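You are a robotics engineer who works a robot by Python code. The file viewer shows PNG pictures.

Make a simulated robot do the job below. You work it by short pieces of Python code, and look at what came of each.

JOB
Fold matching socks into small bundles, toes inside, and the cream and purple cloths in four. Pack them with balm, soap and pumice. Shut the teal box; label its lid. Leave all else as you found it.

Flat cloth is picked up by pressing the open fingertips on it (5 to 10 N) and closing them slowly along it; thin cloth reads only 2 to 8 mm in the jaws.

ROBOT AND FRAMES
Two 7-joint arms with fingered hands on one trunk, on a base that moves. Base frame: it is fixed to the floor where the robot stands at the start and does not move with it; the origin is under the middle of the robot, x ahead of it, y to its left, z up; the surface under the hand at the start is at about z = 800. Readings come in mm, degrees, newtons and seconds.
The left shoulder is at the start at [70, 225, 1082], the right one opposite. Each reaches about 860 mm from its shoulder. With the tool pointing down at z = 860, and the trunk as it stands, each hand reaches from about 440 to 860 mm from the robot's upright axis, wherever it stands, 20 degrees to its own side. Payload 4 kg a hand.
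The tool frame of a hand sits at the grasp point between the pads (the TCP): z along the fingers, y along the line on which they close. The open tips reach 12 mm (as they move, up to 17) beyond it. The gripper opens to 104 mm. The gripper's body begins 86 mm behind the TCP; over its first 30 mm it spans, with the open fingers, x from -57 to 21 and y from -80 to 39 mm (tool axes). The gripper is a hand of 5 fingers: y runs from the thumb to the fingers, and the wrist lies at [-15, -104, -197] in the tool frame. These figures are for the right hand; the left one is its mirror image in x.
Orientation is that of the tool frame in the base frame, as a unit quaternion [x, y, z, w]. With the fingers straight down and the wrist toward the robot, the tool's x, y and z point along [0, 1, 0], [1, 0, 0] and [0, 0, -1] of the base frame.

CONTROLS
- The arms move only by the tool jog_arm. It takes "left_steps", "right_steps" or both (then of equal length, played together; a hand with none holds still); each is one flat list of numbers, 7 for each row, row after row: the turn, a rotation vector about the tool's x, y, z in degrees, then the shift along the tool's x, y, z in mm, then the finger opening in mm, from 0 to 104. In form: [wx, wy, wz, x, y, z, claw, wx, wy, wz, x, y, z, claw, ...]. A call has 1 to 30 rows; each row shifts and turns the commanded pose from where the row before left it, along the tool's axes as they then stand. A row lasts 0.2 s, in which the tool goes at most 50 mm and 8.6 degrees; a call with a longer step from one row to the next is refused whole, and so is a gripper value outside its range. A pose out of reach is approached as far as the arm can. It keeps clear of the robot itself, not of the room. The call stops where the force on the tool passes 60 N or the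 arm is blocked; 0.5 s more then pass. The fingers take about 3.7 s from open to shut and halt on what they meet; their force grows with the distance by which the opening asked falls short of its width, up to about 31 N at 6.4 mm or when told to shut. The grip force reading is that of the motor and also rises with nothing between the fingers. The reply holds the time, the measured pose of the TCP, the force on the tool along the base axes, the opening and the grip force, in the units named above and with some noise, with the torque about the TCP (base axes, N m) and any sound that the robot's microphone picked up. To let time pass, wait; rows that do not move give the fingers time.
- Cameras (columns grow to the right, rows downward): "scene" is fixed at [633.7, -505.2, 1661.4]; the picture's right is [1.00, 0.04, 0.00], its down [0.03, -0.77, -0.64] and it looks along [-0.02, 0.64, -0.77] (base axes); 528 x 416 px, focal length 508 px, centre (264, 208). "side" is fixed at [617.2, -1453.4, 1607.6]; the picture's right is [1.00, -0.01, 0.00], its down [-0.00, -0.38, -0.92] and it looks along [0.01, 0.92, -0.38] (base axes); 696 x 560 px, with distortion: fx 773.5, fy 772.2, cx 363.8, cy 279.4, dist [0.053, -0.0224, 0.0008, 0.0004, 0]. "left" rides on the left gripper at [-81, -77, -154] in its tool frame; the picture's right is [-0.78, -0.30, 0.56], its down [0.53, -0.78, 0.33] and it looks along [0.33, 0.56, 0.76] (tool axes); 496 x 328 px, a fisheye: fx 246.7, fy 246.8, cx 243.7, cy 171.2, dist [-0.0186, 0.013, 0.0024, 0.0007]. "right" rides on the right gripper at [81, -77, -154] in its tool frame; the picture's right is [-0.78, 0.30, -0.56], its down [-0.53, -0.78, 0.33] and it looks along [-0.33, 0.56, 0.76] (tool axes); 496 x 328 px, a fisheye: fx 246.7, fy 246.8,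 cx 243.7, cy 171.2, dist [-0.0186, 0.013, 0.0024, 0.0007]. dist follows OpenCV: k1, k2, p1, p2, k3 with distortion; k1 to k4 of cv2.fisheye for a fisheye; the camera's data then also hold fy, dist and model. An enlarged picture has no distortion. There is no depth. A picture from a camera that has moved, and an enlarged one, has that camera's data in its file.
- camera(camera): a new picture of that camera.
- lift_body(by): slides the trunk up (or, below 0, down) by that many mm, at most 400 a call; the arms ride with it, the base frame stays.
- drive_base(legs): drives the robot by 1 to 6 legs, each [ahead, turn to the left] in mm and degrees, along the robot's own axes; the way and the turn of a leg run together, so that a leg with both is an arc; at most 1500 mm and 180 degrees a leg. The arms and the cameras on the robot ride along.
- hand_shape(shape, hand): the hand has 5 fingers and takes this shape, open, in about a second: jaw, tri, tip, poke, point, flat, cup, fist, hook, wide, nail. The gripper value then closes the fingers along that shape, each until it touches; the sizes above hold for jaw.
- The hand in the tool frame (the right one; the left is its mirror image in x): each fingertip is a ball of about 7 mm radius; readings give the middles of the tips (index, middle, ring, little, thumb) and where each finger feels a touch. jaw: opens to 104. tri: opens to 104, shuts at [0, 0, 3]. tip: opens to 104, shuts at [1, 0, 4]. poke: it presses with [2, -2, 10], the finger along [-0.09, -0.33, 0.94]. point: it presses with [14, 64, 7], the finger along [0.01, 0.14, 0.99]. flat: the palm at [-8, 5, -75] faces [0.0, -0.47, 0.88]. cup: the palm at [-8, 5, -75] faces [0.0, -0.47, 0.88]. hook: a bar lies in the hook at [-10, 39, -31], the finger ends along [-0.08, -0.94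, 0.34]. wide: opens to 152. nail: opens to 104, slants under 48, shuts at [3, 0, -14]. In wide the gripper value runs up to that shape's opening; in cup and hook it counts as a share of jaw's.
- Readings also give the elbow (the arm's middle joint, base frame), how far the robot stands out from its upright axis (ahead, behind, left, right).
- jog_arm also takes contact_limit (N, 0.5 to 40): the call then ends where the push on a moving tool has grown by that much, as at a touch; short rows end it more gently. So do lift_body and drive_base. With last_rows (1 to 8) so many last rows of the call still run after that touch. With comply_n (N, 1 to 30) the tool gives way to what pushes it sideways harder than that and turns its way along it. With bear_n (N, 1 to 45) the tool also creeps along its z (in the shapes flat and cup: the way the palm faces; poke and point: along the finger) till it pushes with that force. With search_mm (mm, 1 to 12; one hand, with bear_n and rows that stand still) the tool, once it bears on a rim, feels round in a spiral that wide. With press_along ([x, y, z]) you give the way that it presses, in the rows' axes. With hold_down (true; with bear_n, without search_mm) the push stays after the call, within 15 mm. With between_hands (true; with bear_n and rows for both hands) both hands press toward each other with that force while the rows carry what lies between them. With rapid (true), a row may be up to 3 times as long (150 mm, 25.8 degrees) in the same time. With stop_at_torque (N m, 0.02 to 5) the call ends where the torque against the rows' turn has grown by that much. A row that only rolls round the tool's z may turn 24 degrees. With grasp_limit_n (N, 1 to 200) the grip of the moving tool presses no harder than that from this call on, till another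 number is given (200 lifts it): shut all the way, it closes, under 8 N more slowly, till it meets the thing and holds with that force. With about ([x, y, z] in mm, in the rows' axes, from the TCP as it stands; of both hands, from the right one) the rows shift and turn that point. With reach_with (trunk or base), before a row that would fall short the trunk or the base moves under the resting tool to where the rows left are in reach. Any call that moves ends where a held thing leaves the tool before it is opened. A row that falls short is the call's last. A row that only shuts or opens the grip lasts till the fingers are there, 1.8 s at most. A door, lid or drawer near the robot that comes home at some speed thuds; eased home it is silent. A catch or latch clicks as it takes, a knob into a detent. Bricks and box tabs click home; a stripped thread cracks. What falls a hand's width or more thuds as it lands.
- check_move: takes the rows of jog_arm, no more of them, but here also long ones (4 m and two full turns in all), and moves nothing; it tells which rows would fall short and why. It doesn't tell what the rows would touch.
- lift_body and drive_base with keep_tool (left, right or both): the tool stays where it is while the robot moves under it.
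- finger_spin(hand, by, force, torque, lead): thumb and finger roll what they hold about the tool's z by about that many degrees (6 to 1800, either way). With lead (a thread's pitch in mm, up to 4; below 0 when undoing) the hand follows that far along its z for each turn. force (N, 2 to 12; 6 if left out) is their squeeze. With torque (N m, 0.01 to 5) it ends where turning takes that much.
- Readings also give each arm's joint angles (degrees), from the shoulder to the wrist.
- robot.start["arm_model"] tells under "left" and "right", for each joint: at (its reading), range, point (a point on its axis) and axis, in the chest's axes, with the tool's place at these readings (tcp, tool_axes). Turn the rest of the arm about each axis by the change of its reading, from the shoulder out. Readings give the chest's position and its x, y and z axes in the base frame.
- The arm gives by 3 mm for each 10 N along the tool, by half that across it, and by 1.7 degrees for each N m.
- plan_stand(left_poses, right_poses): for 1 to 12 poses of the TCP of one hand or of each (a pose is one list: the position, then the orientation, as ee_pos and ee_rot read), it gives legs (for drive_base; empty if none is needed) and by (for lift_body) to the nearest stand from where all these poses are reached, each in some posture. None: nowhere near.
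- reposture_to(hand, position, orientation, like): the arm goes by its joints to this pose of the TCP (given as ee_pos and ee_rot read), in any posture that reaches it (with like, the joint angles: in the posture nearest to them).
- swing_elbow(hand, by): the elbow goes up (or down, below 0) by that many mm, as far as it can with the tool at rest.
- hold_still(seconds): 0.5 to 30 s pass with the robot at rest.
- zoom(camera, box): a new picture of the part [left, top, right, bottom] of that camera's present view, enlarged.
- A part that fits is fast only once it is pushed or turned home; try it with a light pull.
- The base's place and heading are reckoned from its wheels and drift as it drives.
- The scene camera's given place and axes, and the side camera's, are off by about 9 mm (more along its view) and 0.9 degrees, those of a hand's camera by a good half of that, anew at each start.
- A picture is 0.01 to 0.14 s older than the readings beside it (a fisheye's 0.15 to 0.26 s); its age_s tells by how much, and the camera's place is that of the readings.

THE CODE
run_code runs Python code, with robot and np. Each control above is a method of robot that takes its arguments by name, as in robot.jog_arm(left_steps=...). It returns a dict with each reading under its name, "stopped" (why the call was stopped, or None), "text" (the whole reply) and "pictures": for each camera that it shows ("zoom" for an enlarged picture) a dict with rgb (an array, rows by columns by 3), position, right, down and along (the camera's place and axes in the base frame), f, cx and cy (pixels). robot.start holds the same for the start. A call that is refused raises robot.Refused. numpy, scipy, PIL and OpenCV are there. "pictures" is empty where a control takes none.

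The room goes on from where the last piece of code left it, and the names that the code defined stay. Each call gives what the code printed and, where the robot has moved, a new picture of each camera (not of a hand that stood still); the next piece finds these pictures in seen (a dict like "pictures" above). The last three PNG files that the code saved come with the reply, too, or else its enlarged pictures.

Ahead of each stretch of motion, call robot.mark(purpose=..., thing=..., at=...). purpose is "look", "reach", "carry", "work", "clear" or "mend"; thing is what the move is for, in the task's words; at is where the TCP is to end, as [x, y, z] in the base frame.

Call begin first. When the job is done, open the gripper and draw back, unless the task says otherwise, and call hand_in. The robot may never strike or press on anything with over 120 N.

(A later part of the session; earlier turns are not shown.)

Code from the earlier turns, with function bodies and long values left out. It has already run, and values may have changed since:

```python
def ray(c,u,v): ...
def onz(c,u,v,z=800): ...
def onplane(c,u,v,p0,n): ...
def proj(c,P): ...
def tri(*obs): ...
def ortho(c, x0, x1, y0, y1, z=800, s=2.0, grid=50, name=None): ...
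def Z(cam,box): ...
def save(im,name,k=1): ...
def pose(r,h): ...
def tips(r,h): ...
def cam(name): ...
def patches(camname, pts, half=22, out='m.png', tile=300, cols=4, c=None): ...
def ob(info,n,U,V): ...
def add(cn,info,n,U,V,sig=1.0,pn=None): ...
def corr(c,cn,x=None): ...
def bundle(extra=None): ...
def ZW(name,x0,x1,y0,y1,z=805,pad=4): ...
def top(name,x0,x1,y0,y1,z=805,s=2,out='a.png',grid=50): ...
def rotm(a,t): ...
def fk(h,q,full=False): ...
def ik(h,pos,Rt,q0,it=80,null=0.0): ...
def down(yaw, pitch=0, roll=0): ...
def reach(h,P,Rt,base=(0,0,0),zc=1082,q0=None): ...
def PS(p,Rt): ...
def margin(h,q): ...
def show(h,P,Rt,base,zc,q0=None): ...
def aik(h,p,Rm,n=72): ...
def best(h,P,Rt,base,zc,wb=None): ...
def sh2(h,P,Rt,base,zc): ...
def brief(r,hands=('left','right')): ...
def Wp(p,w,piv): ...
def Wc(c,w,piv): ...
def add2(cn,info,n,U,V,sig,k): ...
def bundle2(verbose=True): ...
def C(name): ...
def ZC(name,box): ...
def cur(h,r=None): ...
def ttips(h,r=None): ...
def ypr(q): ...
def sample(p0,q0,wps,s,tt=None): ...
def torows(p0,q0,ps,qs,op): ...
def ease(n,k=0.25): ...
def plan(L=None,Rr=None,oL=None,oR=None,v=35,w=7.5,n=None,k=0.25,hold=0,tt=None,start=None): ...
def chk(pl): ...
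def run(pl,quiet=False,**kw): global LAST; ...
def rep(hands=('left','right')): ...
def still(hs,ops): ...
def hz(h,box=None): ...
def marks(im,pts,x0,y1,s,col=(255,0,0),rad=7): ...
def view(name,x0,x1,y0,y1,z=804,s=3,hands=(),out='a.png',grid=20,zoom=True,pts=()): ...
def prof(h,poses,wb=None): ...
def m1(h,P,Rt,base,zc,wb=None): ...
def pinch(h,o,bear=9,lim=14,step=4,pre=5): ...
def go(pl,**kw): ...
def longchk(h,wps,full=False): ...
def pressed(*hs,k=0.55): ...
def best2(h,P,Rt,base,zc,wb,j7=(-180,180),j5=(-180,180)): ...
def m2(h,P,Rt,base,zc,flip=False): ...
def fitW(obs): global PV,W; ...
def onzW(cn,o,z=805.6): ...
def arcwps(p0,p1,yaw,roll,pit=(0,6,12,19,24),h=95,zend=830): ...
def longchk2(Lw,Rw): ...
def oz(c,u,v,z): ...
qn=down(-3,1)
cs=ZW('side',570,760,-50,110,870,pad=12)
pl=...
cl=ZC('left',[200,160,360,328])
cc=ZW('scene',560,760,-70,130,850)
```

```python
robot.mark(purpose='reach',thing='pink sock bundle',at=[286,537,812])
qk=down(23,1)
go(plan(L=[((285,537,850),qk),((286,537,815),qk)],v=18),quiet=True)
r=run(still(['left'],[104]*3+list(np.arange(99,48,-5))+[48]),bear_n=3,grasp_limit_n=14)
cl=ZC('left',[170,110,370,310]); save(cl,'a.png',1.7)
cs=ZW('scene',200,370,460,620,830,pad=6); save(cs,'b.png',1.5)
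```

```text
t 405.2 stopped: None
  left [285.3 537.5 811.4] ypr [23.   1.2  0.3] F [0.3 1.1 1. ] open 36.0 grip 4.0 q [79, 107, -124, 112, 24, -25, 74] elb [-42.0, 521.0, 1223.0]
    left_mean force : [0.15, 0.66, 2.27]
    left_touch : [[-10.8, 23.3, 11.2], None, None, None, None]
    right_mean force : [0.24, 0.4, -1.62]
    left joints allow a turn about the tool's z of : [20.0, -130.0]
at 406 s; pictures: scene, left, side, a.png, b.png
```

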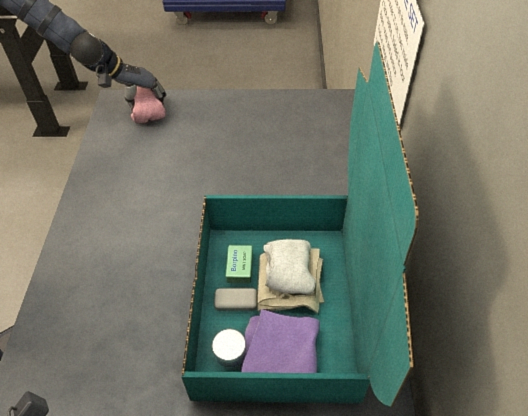

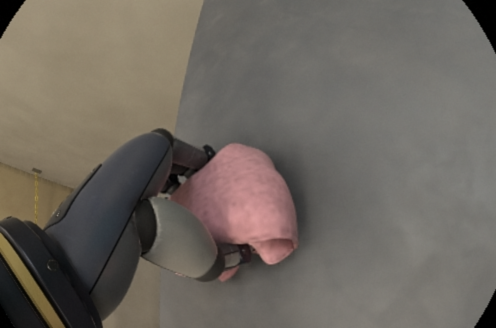

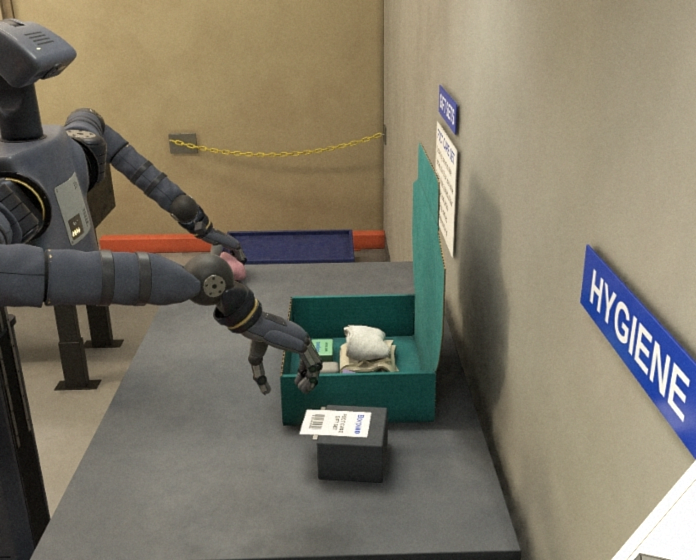

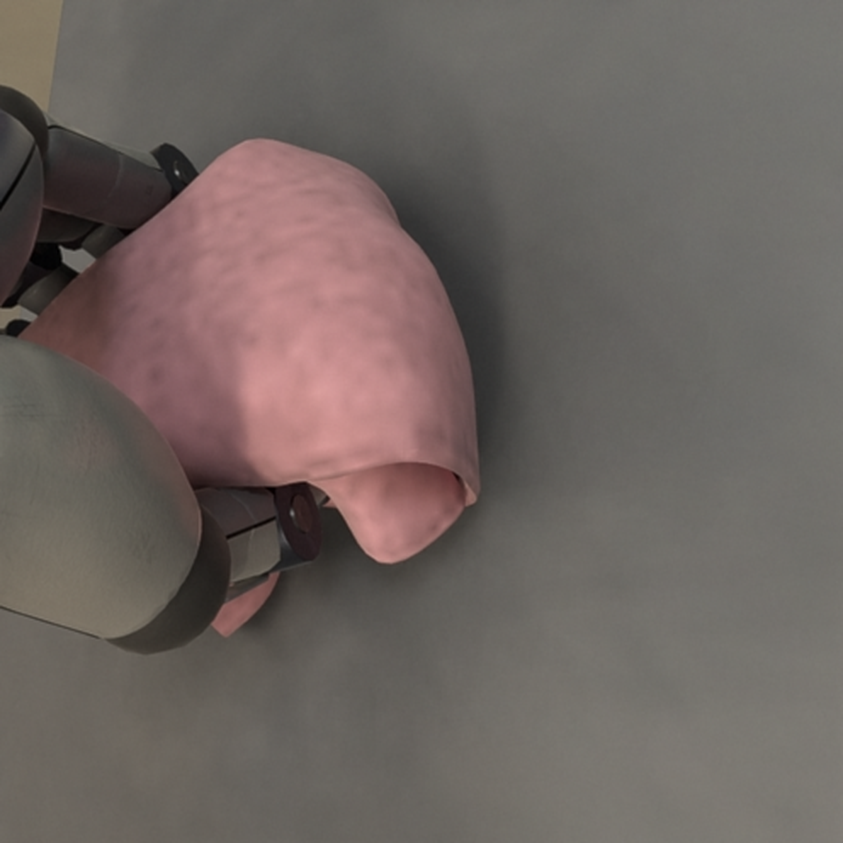

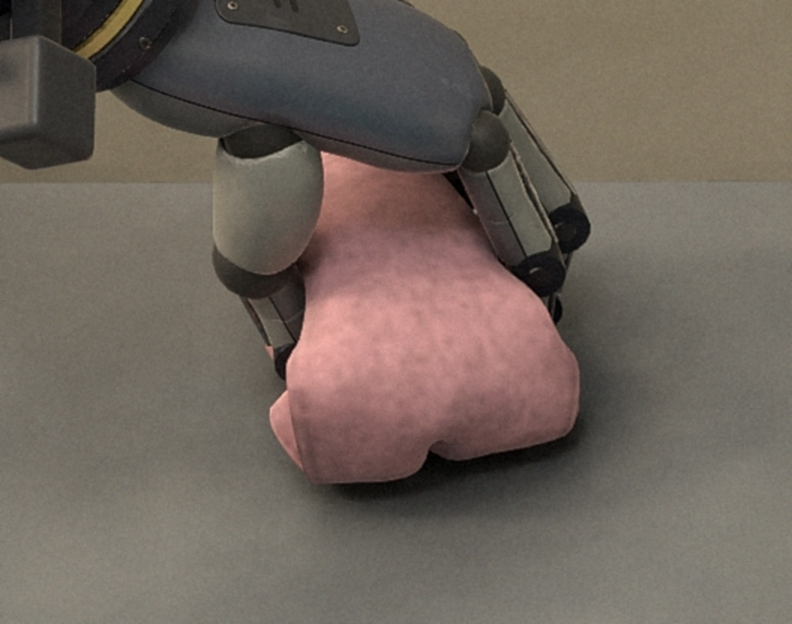

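```python
longchk('left',[((290,530,870),qk),((400,380,960),down(10,1)),((560,100,975),down(-5,1)),((648,-95,955),down(-12,1)),((654,-105,900),down(-12,1)),((654,-105,845),down(-12,1))])
run(still(['left'],[43,38,38]),bear_n=2,grasp_limit_n=14)
robot.mark(purpose='carry',thing='pink sock bundle',at=[654,-105,845])
pl=plan(L=[((287,535,860),qk),((345,455,945),down(15,1))],v=26,start=pressed('left'))
go(pl)
cl=ZC('left',[170,110,370,310]); save(cl,'a.png',1.5)
cs=ZW('scene',270,430,400,520,950,pad=12); save(cs,'b.png',1.4)
```

```text
left every row is in reach

t 407.7 stopped: None
  left [286.2 537.2 812. ] ypr [23.   1.   0.3] F [-0.1  1.   2.4] open 28.8 grip 0.7 q [79, 107, -124, 112, 24, -25, 74] elb [-41.0, 522.0, 1223.0]
    left_mean force : [-0.05, 0.98, 1.93]
    left_touch : [[-9.8, 21.2, 12.6], None, None, None, None]
    right_mean force : [0.45, 0.29, -1.42]
    left joints allow a turn about the tool's z of : [20.0, -130.0]
t 410.2 stopped: None
  left [344.3 455.1 946.3] ypr [15.4  1.3  0. ] F [-1.3  0.7 -1.3] open 27.0 grip 0.6 q [68, 108, -89, 128, 54, -45, 53] elb [-39.0, 521.0, 1249.0]
    left joints allow a turn about the tool's z of : [20.0, -120.0]
at 411 s; pictures: scene, left, side, a.png, b.png
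```

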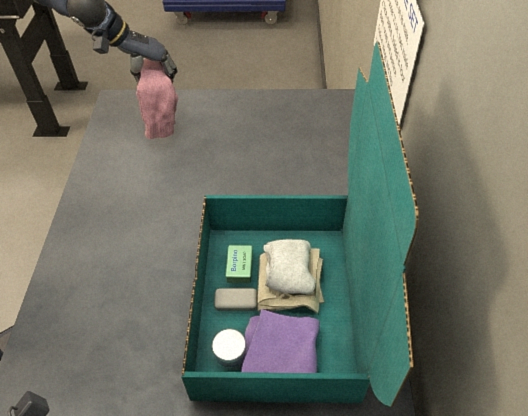

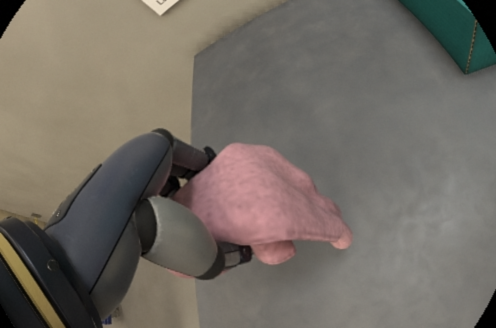

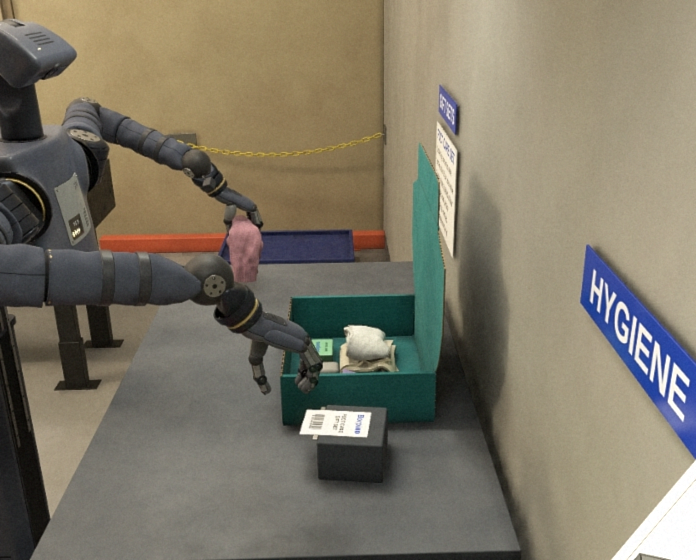

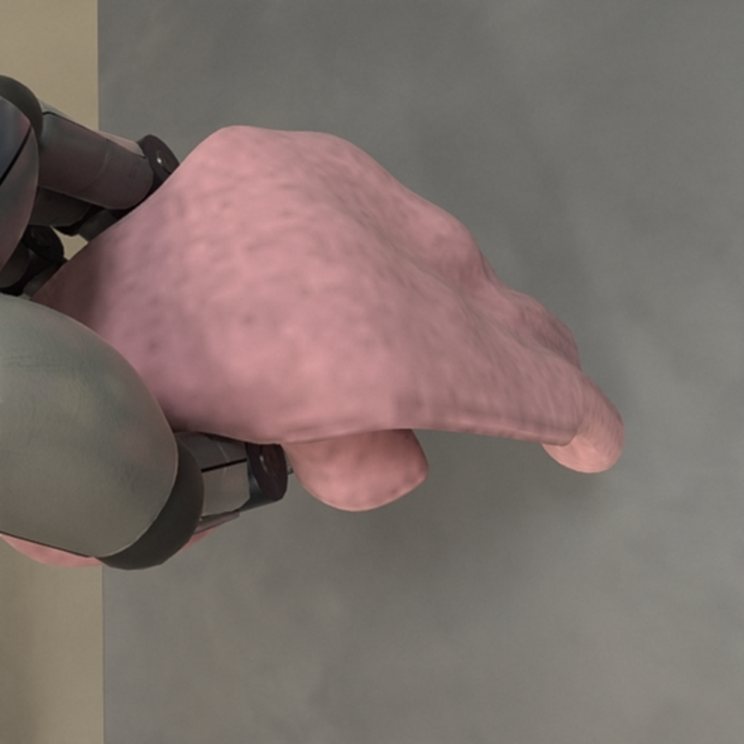

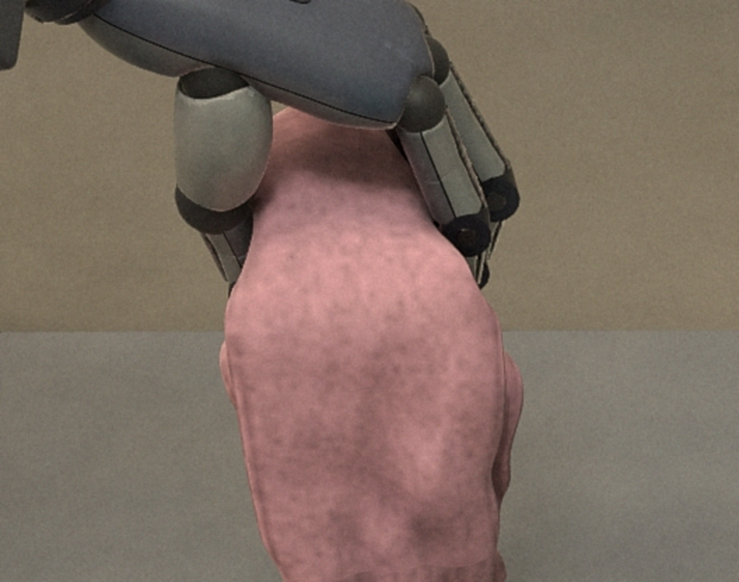

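```python
cs=ZW('side',280,420,380,440,885,pad=38); save(cs,'a.png',1.4)
cc=ZW('scene',280,420,380,440,885,pad=36); save(cc,'b.png',1.8)
cl=ZC('left',[190,130,380,320]); save(cl,'c.png',1.6)
cr=C('right'); print(proj(cr,[[344,400,880]]))
```

```text
[[-81.4 -46.1]]
at 412 s; pictures: a.png, b.png, c.png
```

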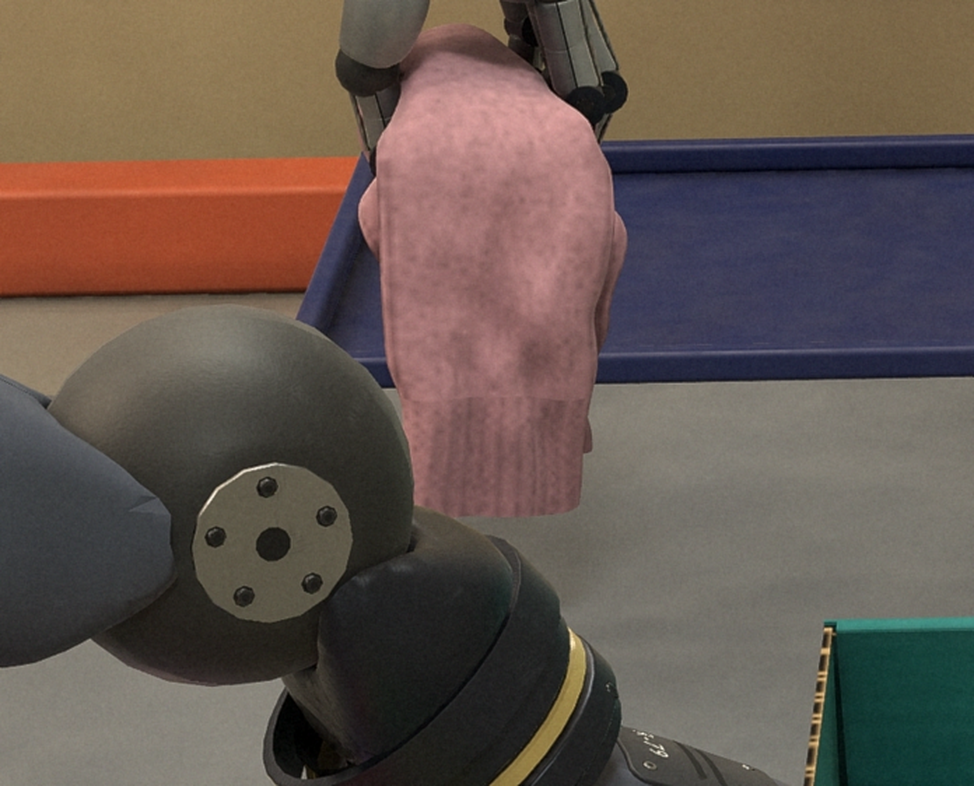

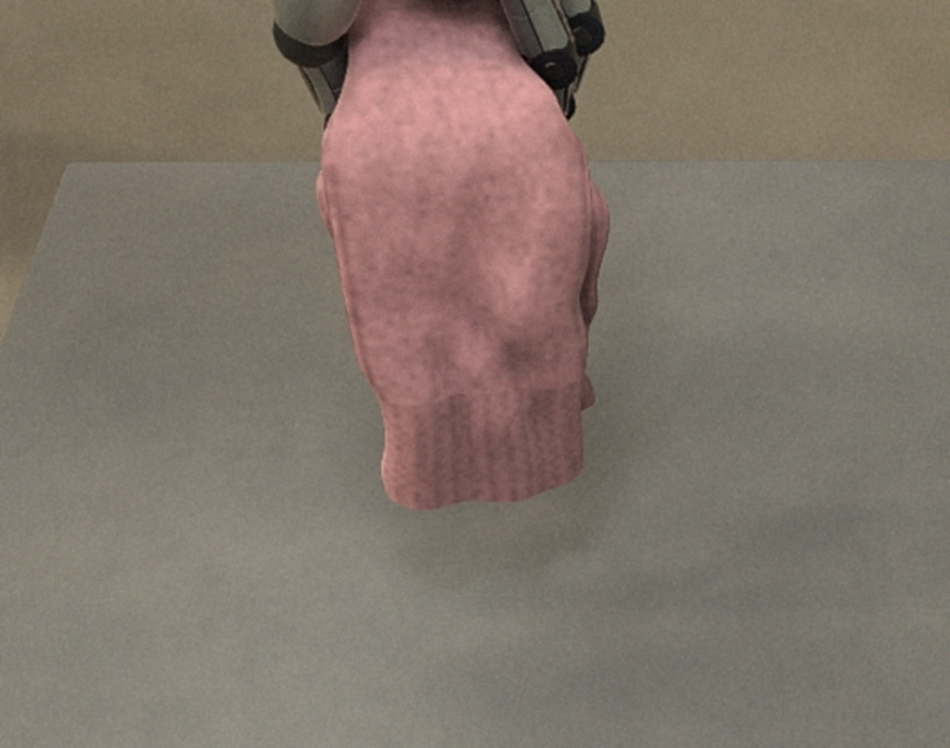

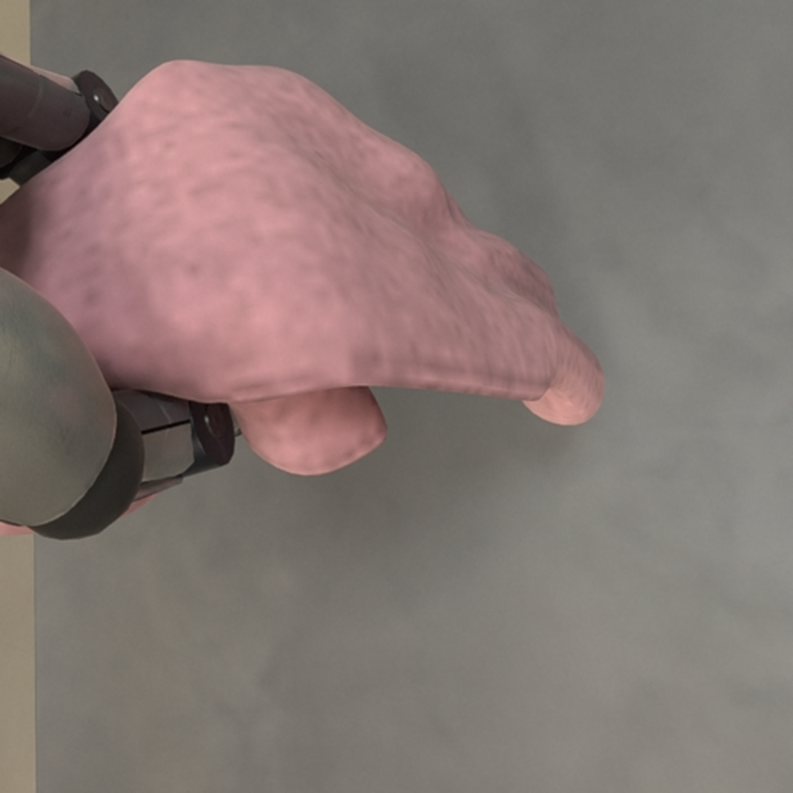

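```python
print('cuff right',tri((cs,580/1.4,508/1.4),(cc,582/1.8,472/1.8)))
print('cuff right (2nd sock)',tri((cs,591/1.4,450/1.4),(cc,594/1.8,406/1.8)))
print('cuff left',tri((cc,388/1.8,498/1.8),(cl,585/1.6,418/1.6)))
print('rib right',tri((cs,588/1.4,398/1.4),(cc,582/1.8,383/1.8)))
print('bulge left',tri((cs,360/1.4,215/1.4),(cc,318/1.8,195/1.8)), tri((cs,362/1.4,215/1.4),(cl,320/1.6,472/1.6)))
print('shoulder right',tri((cs,608/1.4,165/1.4),(cc,585/1.8,160/1.8)))
print(cur('left')[0])
```

```text
cuff right (array([377.1, 412.1, 841.2]), [0.4, 0.4])
cuff right (2nd sock) (array([380.6, 428.9, 856.5]), [0.1, 0.1])
cuff left (array([316.4, 390.8, 848.4]), [1.7, 1.7])
rib right (array([383.6, 407.9, 884.5]), [0.3, 0.3])
bulge left (array([305.5, 423.2, 948.6]), [0.2, 0.2]) (array([306.6, 426. , 947.7]), [0.6, 0.6])
shoulder right (array([394.7, 418.9, 967. ]), [0.8, 0.8])
[344.3 455.1 946.3]
at 412 s; pictures: none, as the robot has not moved
```

```python
yw=-6; qn=down(yw,1); vv=np.array([-np.sin(np.radians(yw)),np.cos(np.radians(yw)),0]); Pf=np.array([650,-116,0.])
def wp(s,z): return (Pf+vv*s+[0,0,z],qn)
wA=[((400,380,1010),down(10,1)),((550,170,1040),down(0,1)),wp(135,1025),wp(116,968),wp(106,942)]
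wB=[wp(78,919),wp(38,882),wp(0,852)]
longchk('left',wA+wB)
robot.mark(purpose='carry',thing='pink sock bundle',at=[650,-116,852])
pl=plan(L=wA,oL=[30,28,28,28,28],v=26,w=5,k=0.25)
go(pl)
cs=ZW('side',580,740,-90,-30,900,pad=45); save(cs,'a.png',1.3)
cl=ZC('left',[190,110,400,320]); save(cl,'b.png',1.6)
cr=ZC('right',[20,0,200,130]); save(cr,'c.png',1.6)
```

```text
left every row is in reach

t 420.6 stopped: None
  left [659.9 -11.5 942.7] ypr [-6.4  0.8  0.1] F [0.  1.  0.8] open 27.7 grip 0.2 q [77, 11, -82, 66, 48, -66, 54] elb [359.0, 245.0, 1148.0]
    left joints allow a turn about the tool's z of : [70.0, -60.0]
at 421 s; pictures: scene, left, side, a.png, b.png, c.png
```

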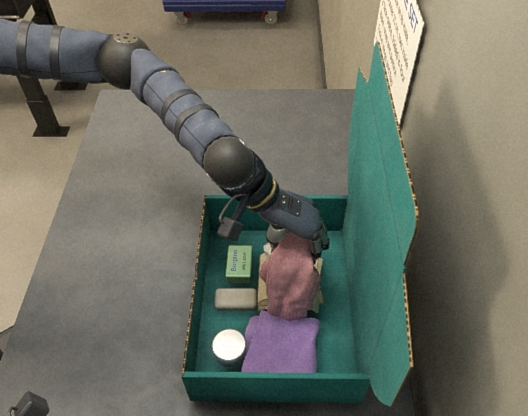

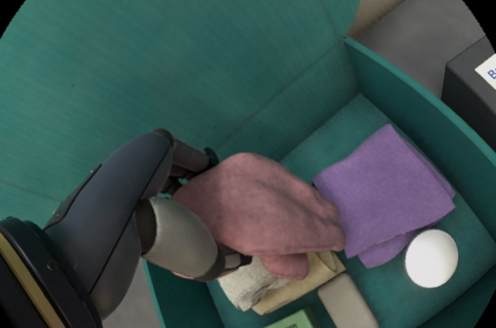

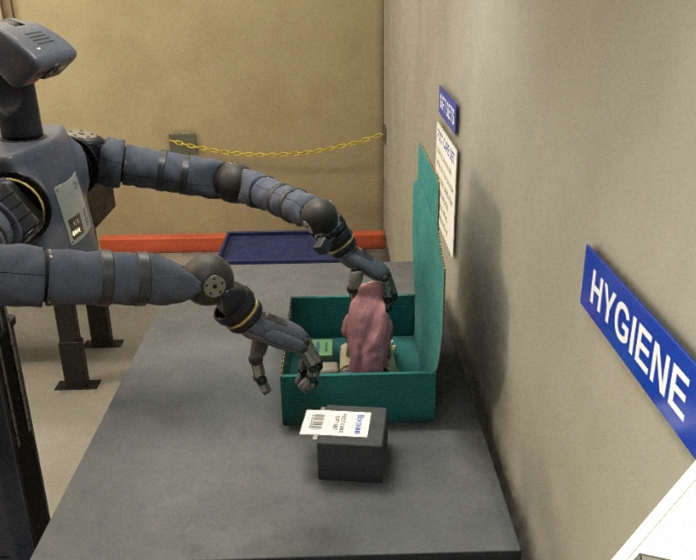

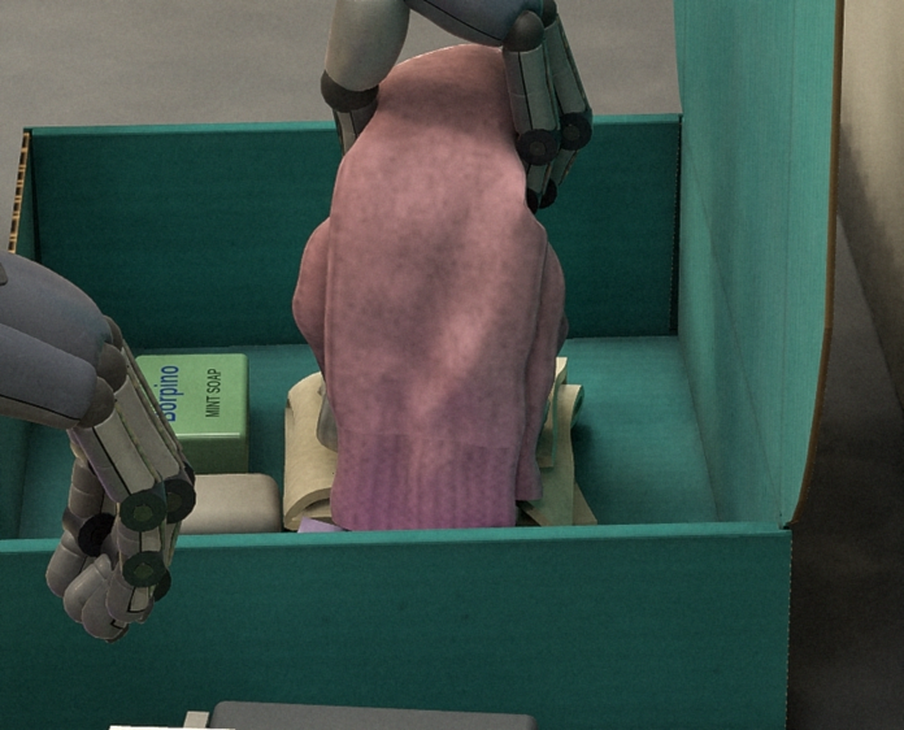

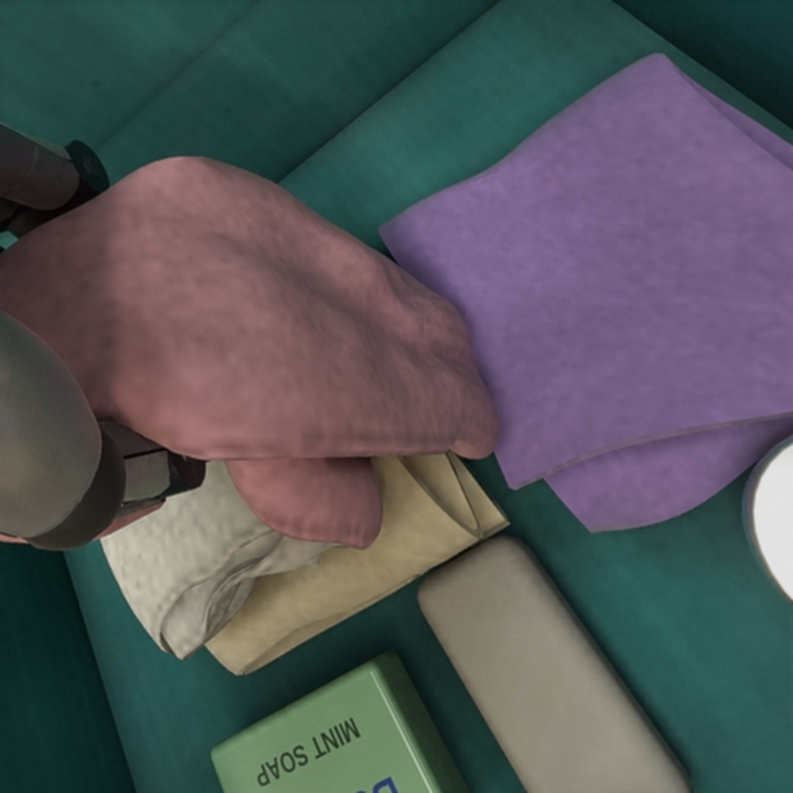

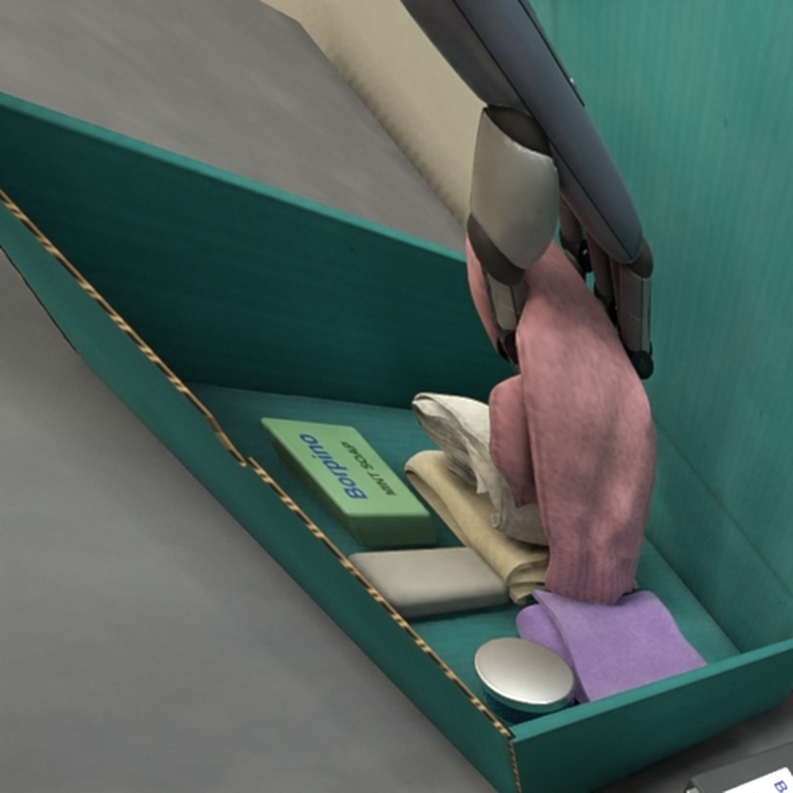

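```python
print('cuff left',tri((cr,548/1.6,590/1.6),(cl,487/1.6,455/1.6)))
print('toe low',tri((cr,522/1.6,505/1.6),(cl,372/1.6,545/1.6)))
print('purple corner',tri((cr,531/1.6,591/1.6),(cl,513/1.6,489/1.6)))
cr2=ZW('right',600,700,-90,-20,850,pad=14); save(cr2,'a.png',1.7)
cc=ZW('scene',590,720,-90,-20,860,pad=25); save(cc,'b.png',1.7)
```

```text
cuff left (array([614.2, -49.2, 826. ]), [0.1, 0.1])
toe low (array([609.3, -18.4, 874.5]), [7.7, 7.7])
purple corner (array([601.1, -49.7, 827.1]), [0.6, 0.6])
at 421 s; pictures: a.png, b.png
```

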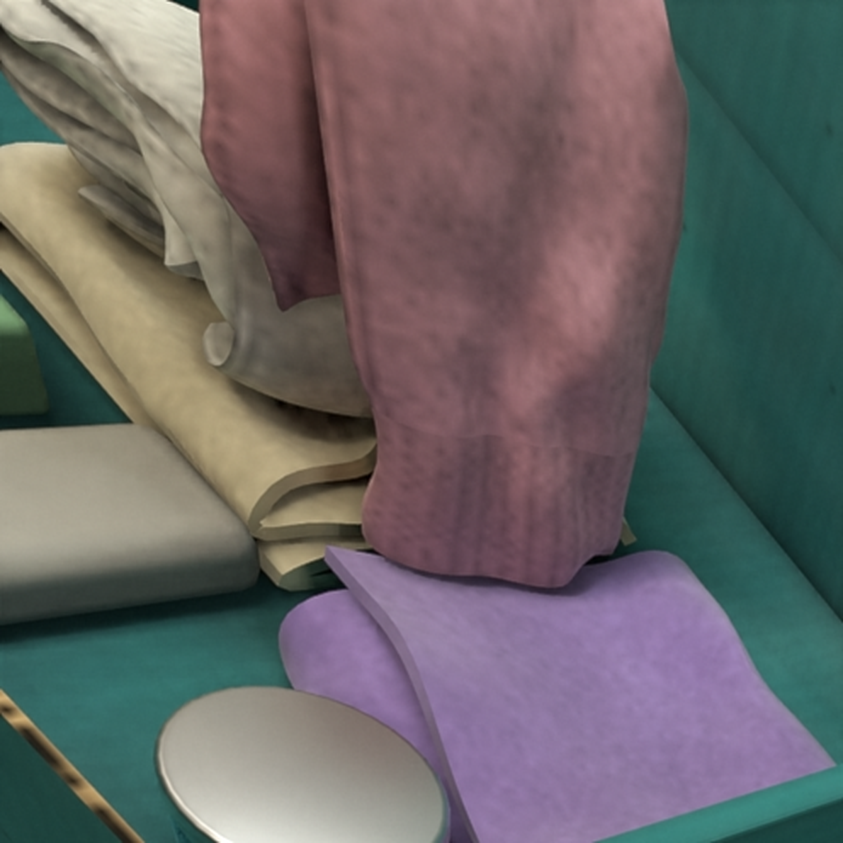

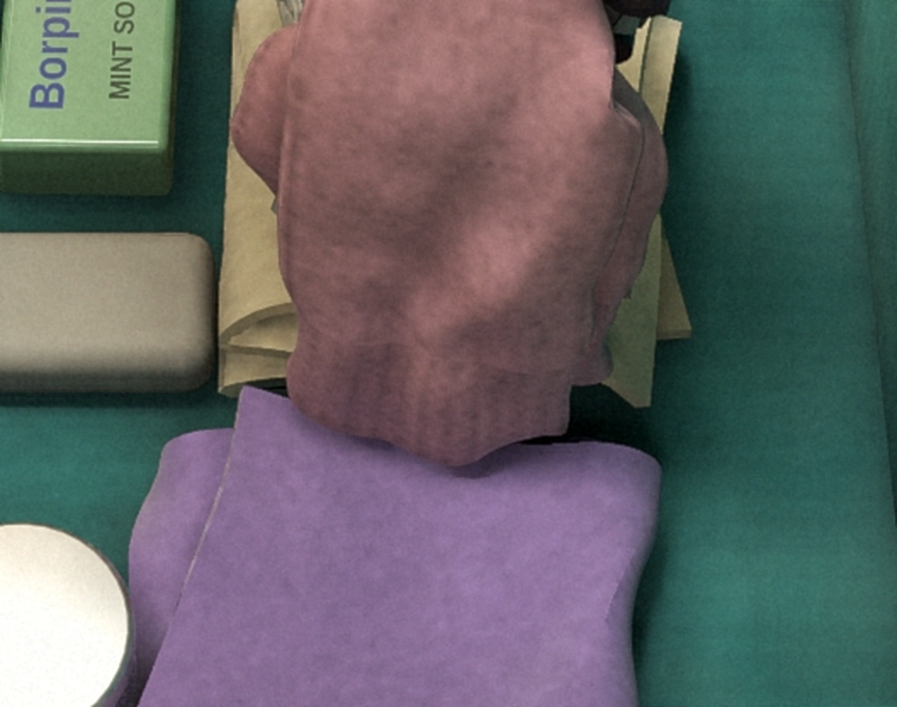

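```python
robot.mark(purpose='mend',thing='pink sock bundle',at=[650,-122,852])
Pf=np.array([650,-122,0.])
pl=plan(L=[wp(86,939),wp(56,916),wp(27,885),wp(0,853)],oL=[20,20,20,20],v=11,k=0.2)
go(pl)
cl=ZC('left',[150,100,380,328]); save(cl,'b.png',1.6)
cr=ZW('right',590,720,-180,-50,860,pad=16); save(cr,'c.png',1.6)
cc=ZW('scene',570,740,-190,-20,860,pad=10); save(cc,'a.png',1.6)
```

```text
t 424.4 stopped: None
  left [ 650.4 -122.5  853.4] ypr [-5.9  0.8  0.1] F [0.3 0.7 0.4] open 6.5 grip 0.4 q [70, -11, -86, 39, 42, -57, 57] elb [341.0, 119.0, 1113.0]
    left joints allow a turn about the tool's z of : [50.0, -10.0]
at 424 s; pictures: scene, left, side, b.png, c.png, a.png
```

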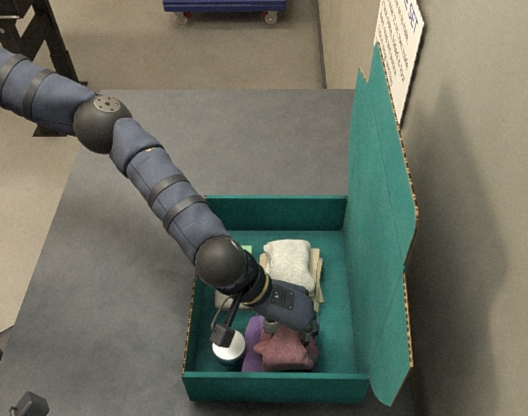

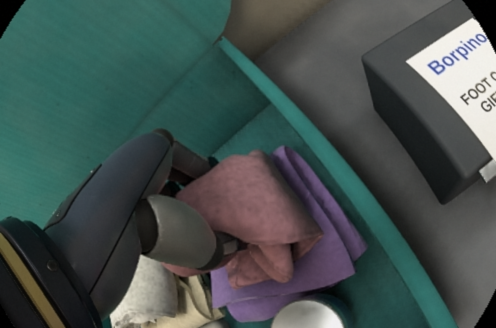

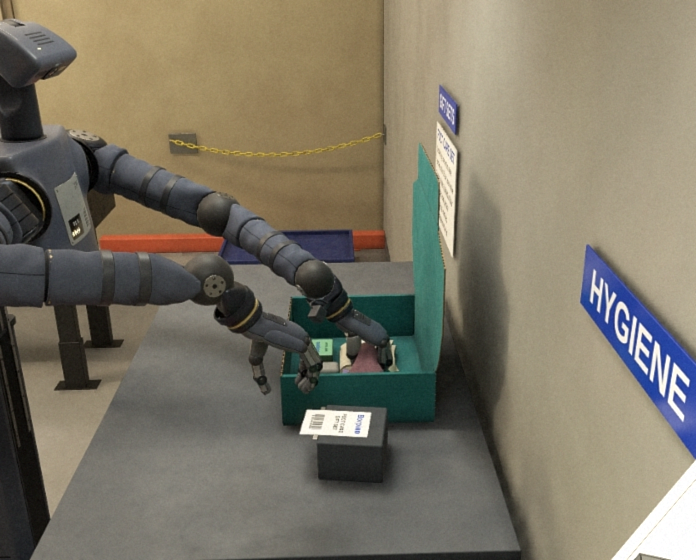

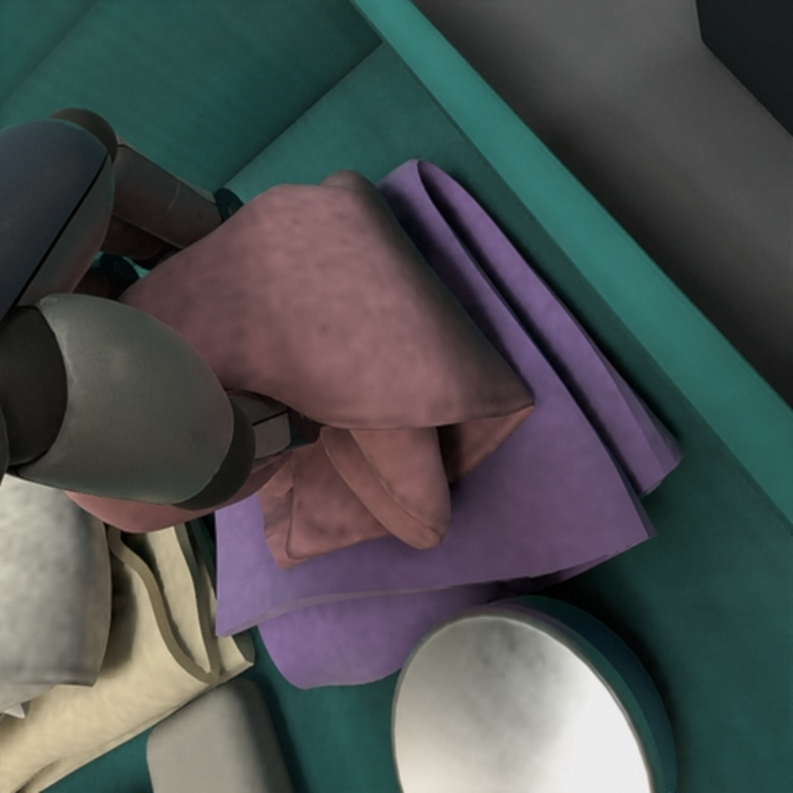

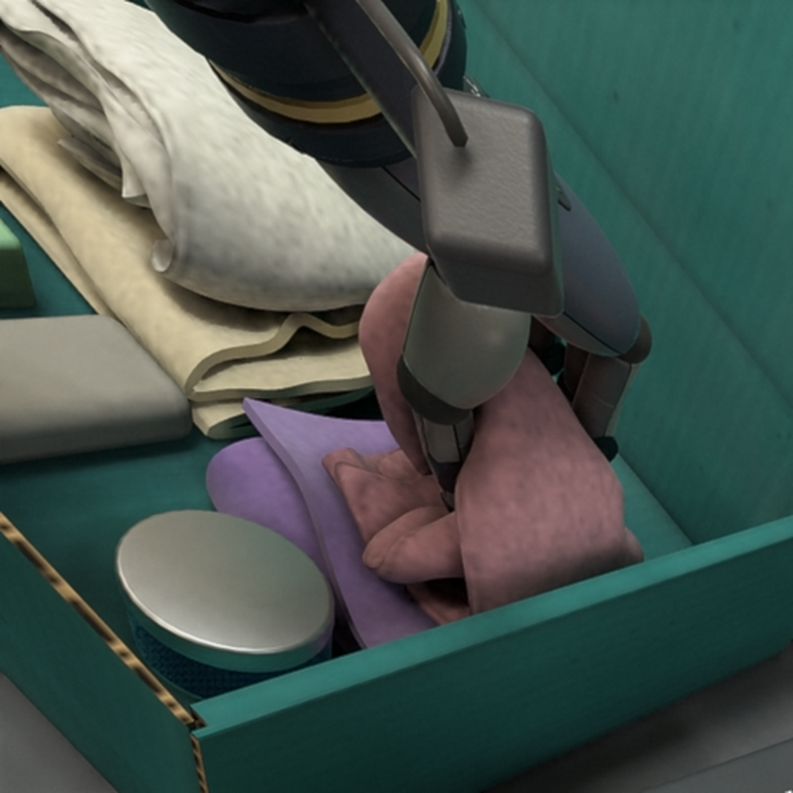

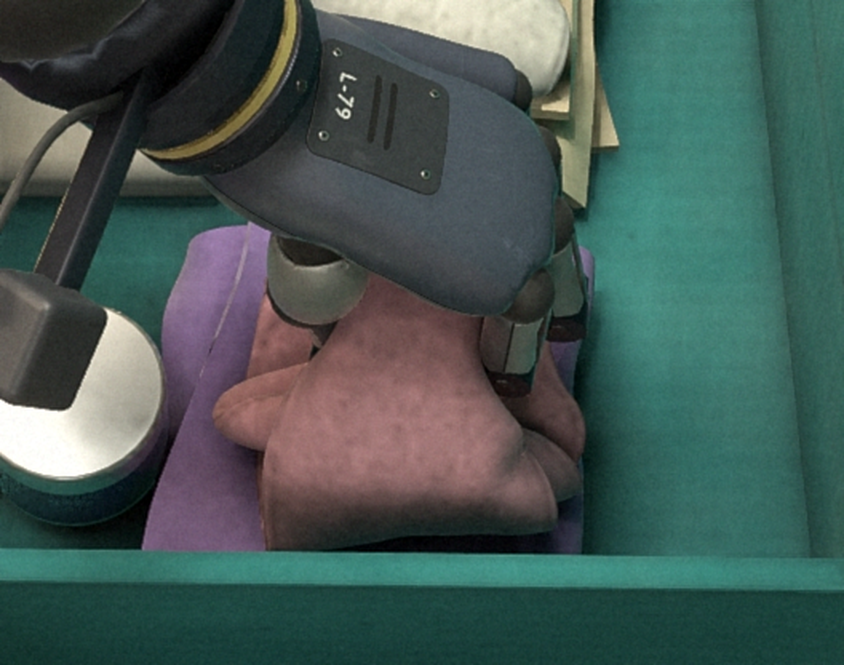

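```python
robot.mark(purpose='clear',thing='pink sock bundle',at=[648,-121,858])
pl=plan(L=[((648,-121,856),qn)],oL=[104],n=18,k=0.05,hold=1)
run(pl)
cl=ZC('left',[150,100,380,328]); save(cl,'b.png',1.6)
cr=ZW('right',590,720,-180,-50,860,pad=16); save(cr,'c.png',1.6)
cc=ZW('scene',570,740,-190,-20,860,pad=10); save(cc,'a.png',1.6)
```

```text
t 433.0 stopped: None
  left [ 648.9 -119.8  855.7] ypr [-5.9  1.  -0.3] F [ 0.7  0.  -0.6] open 96.5 grip 0.2 q [70, -10, -86, 41, 42, -57, 57] elb [343.0, 125.0, 1112.0]
    left joints allow a turn about the tool's z of : [50.0, -20.0]
at 434 s; pictures: scene, left, side, b.png, c.png, a.png
```

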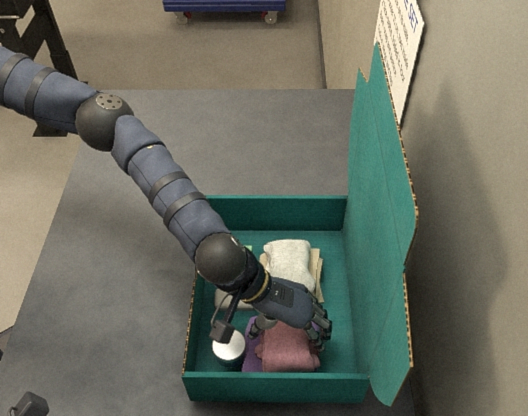

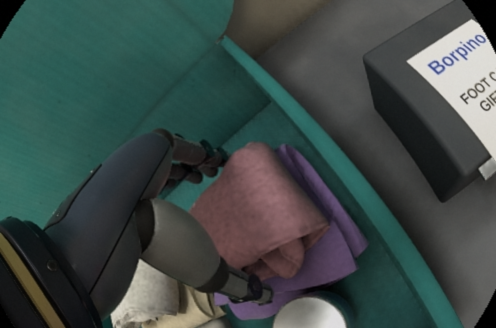

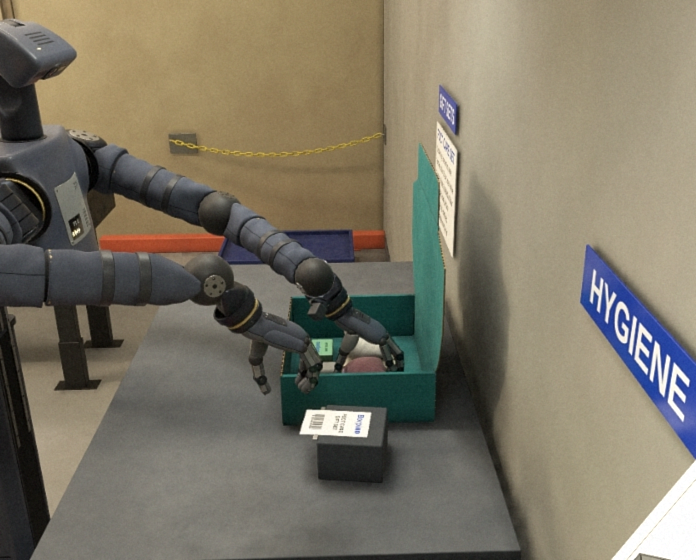

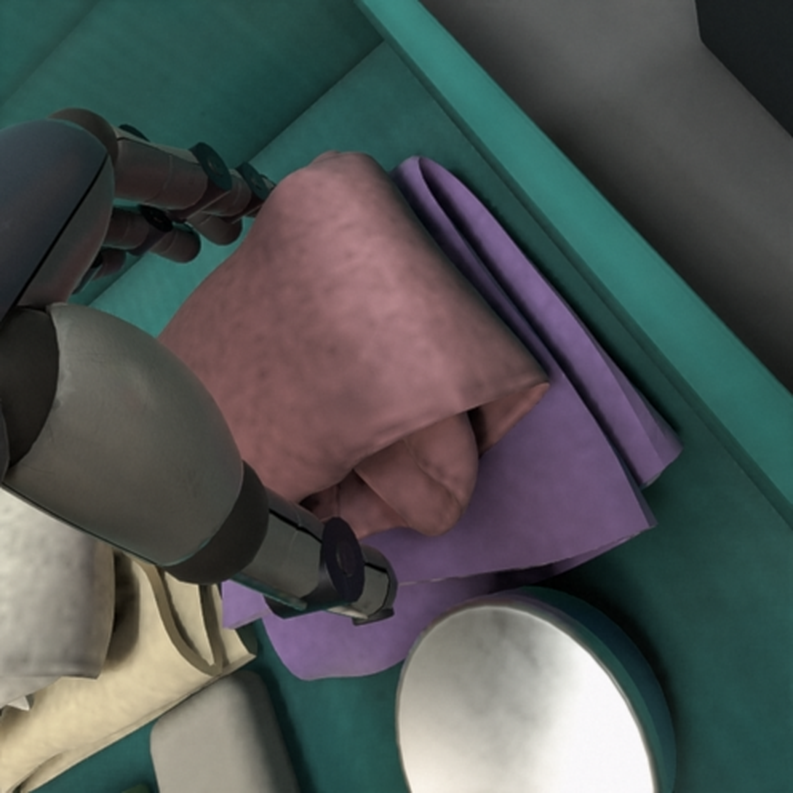

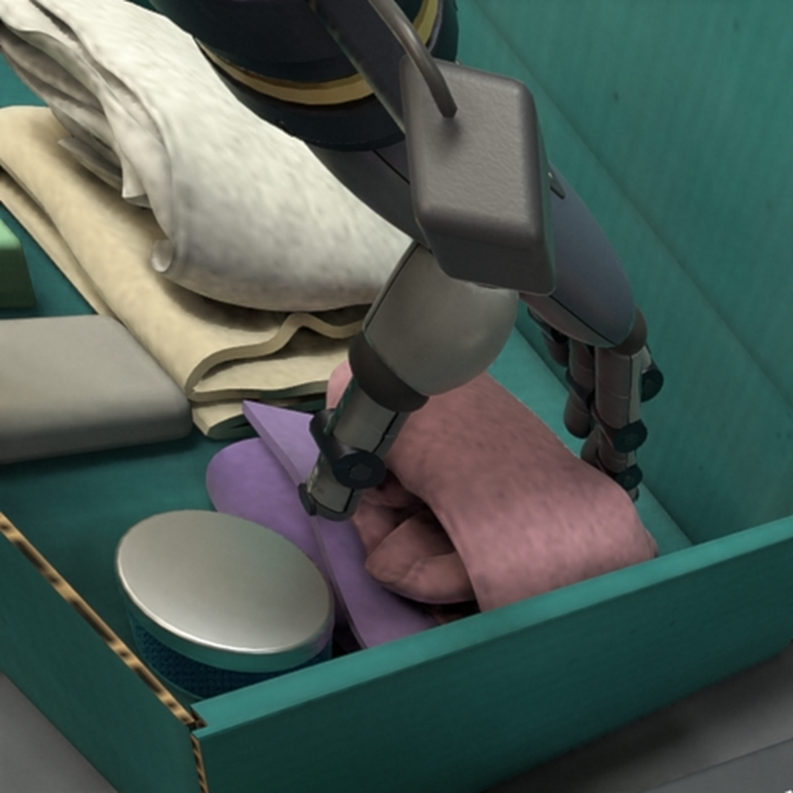

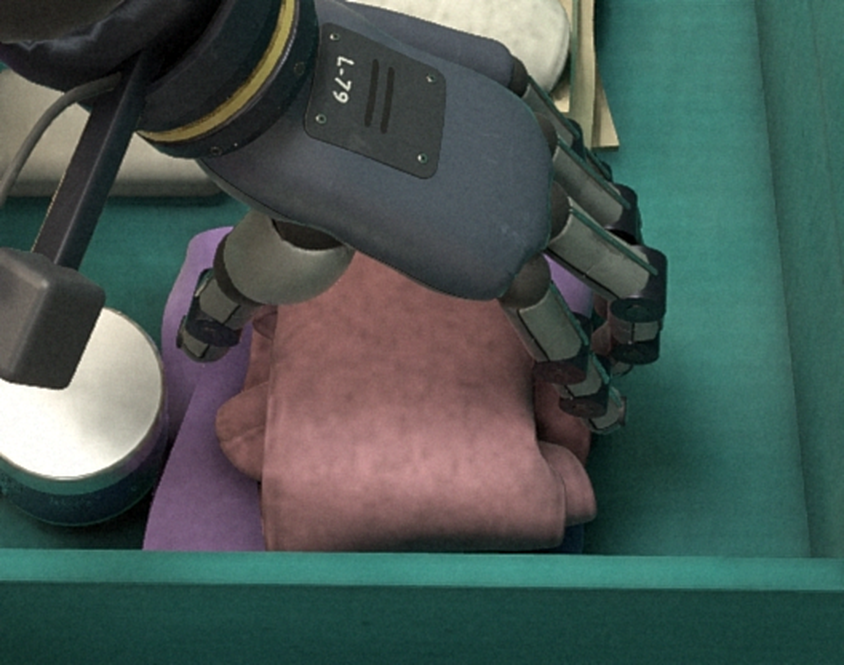

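```python
print(tri((cl,440/1.6,535/1.6),(cr,368/1.6,568/1.6),(cc,218/1.6,430/1.6)))
print('top edge',tri((cl,470/1.6,408/1.6),(cr,462/1.6,555/1.6),(cc,266/1.6,470/1.6)))
print('crease corner',tri((cl,548/1.6,384/1.6),(cc,264/1.6,545/1.6)))
print(ttips('left').round(1))
cl2=ZC('left',[240,215,335,300]); save(cl2,'a.png',1.8)
view('left',560,740,-200,-40,840,5,hands=['left'],out='b.png',zoom=False);
```

```text
(array([ 593.9, -128. ,  834.5]), [0.9, 1.6, 2.5])
top edge (array([ 608. , -156.9,  868.2]), [3.3, 3.6, 2.5])
crease corner (array([ 608.5, -172.5,  848.2]), [2.3, 2.3])
[[ 706.3 -132.2  852.2]
 [ 708.5 -114.3  850.3]
 [ 711.9  -98.1  854.5]
 [ 710.1  -83.2  873.9]
 [ 589.9 -113.3  855.9]]
at 436 s; pictures: a.png, b.png
```

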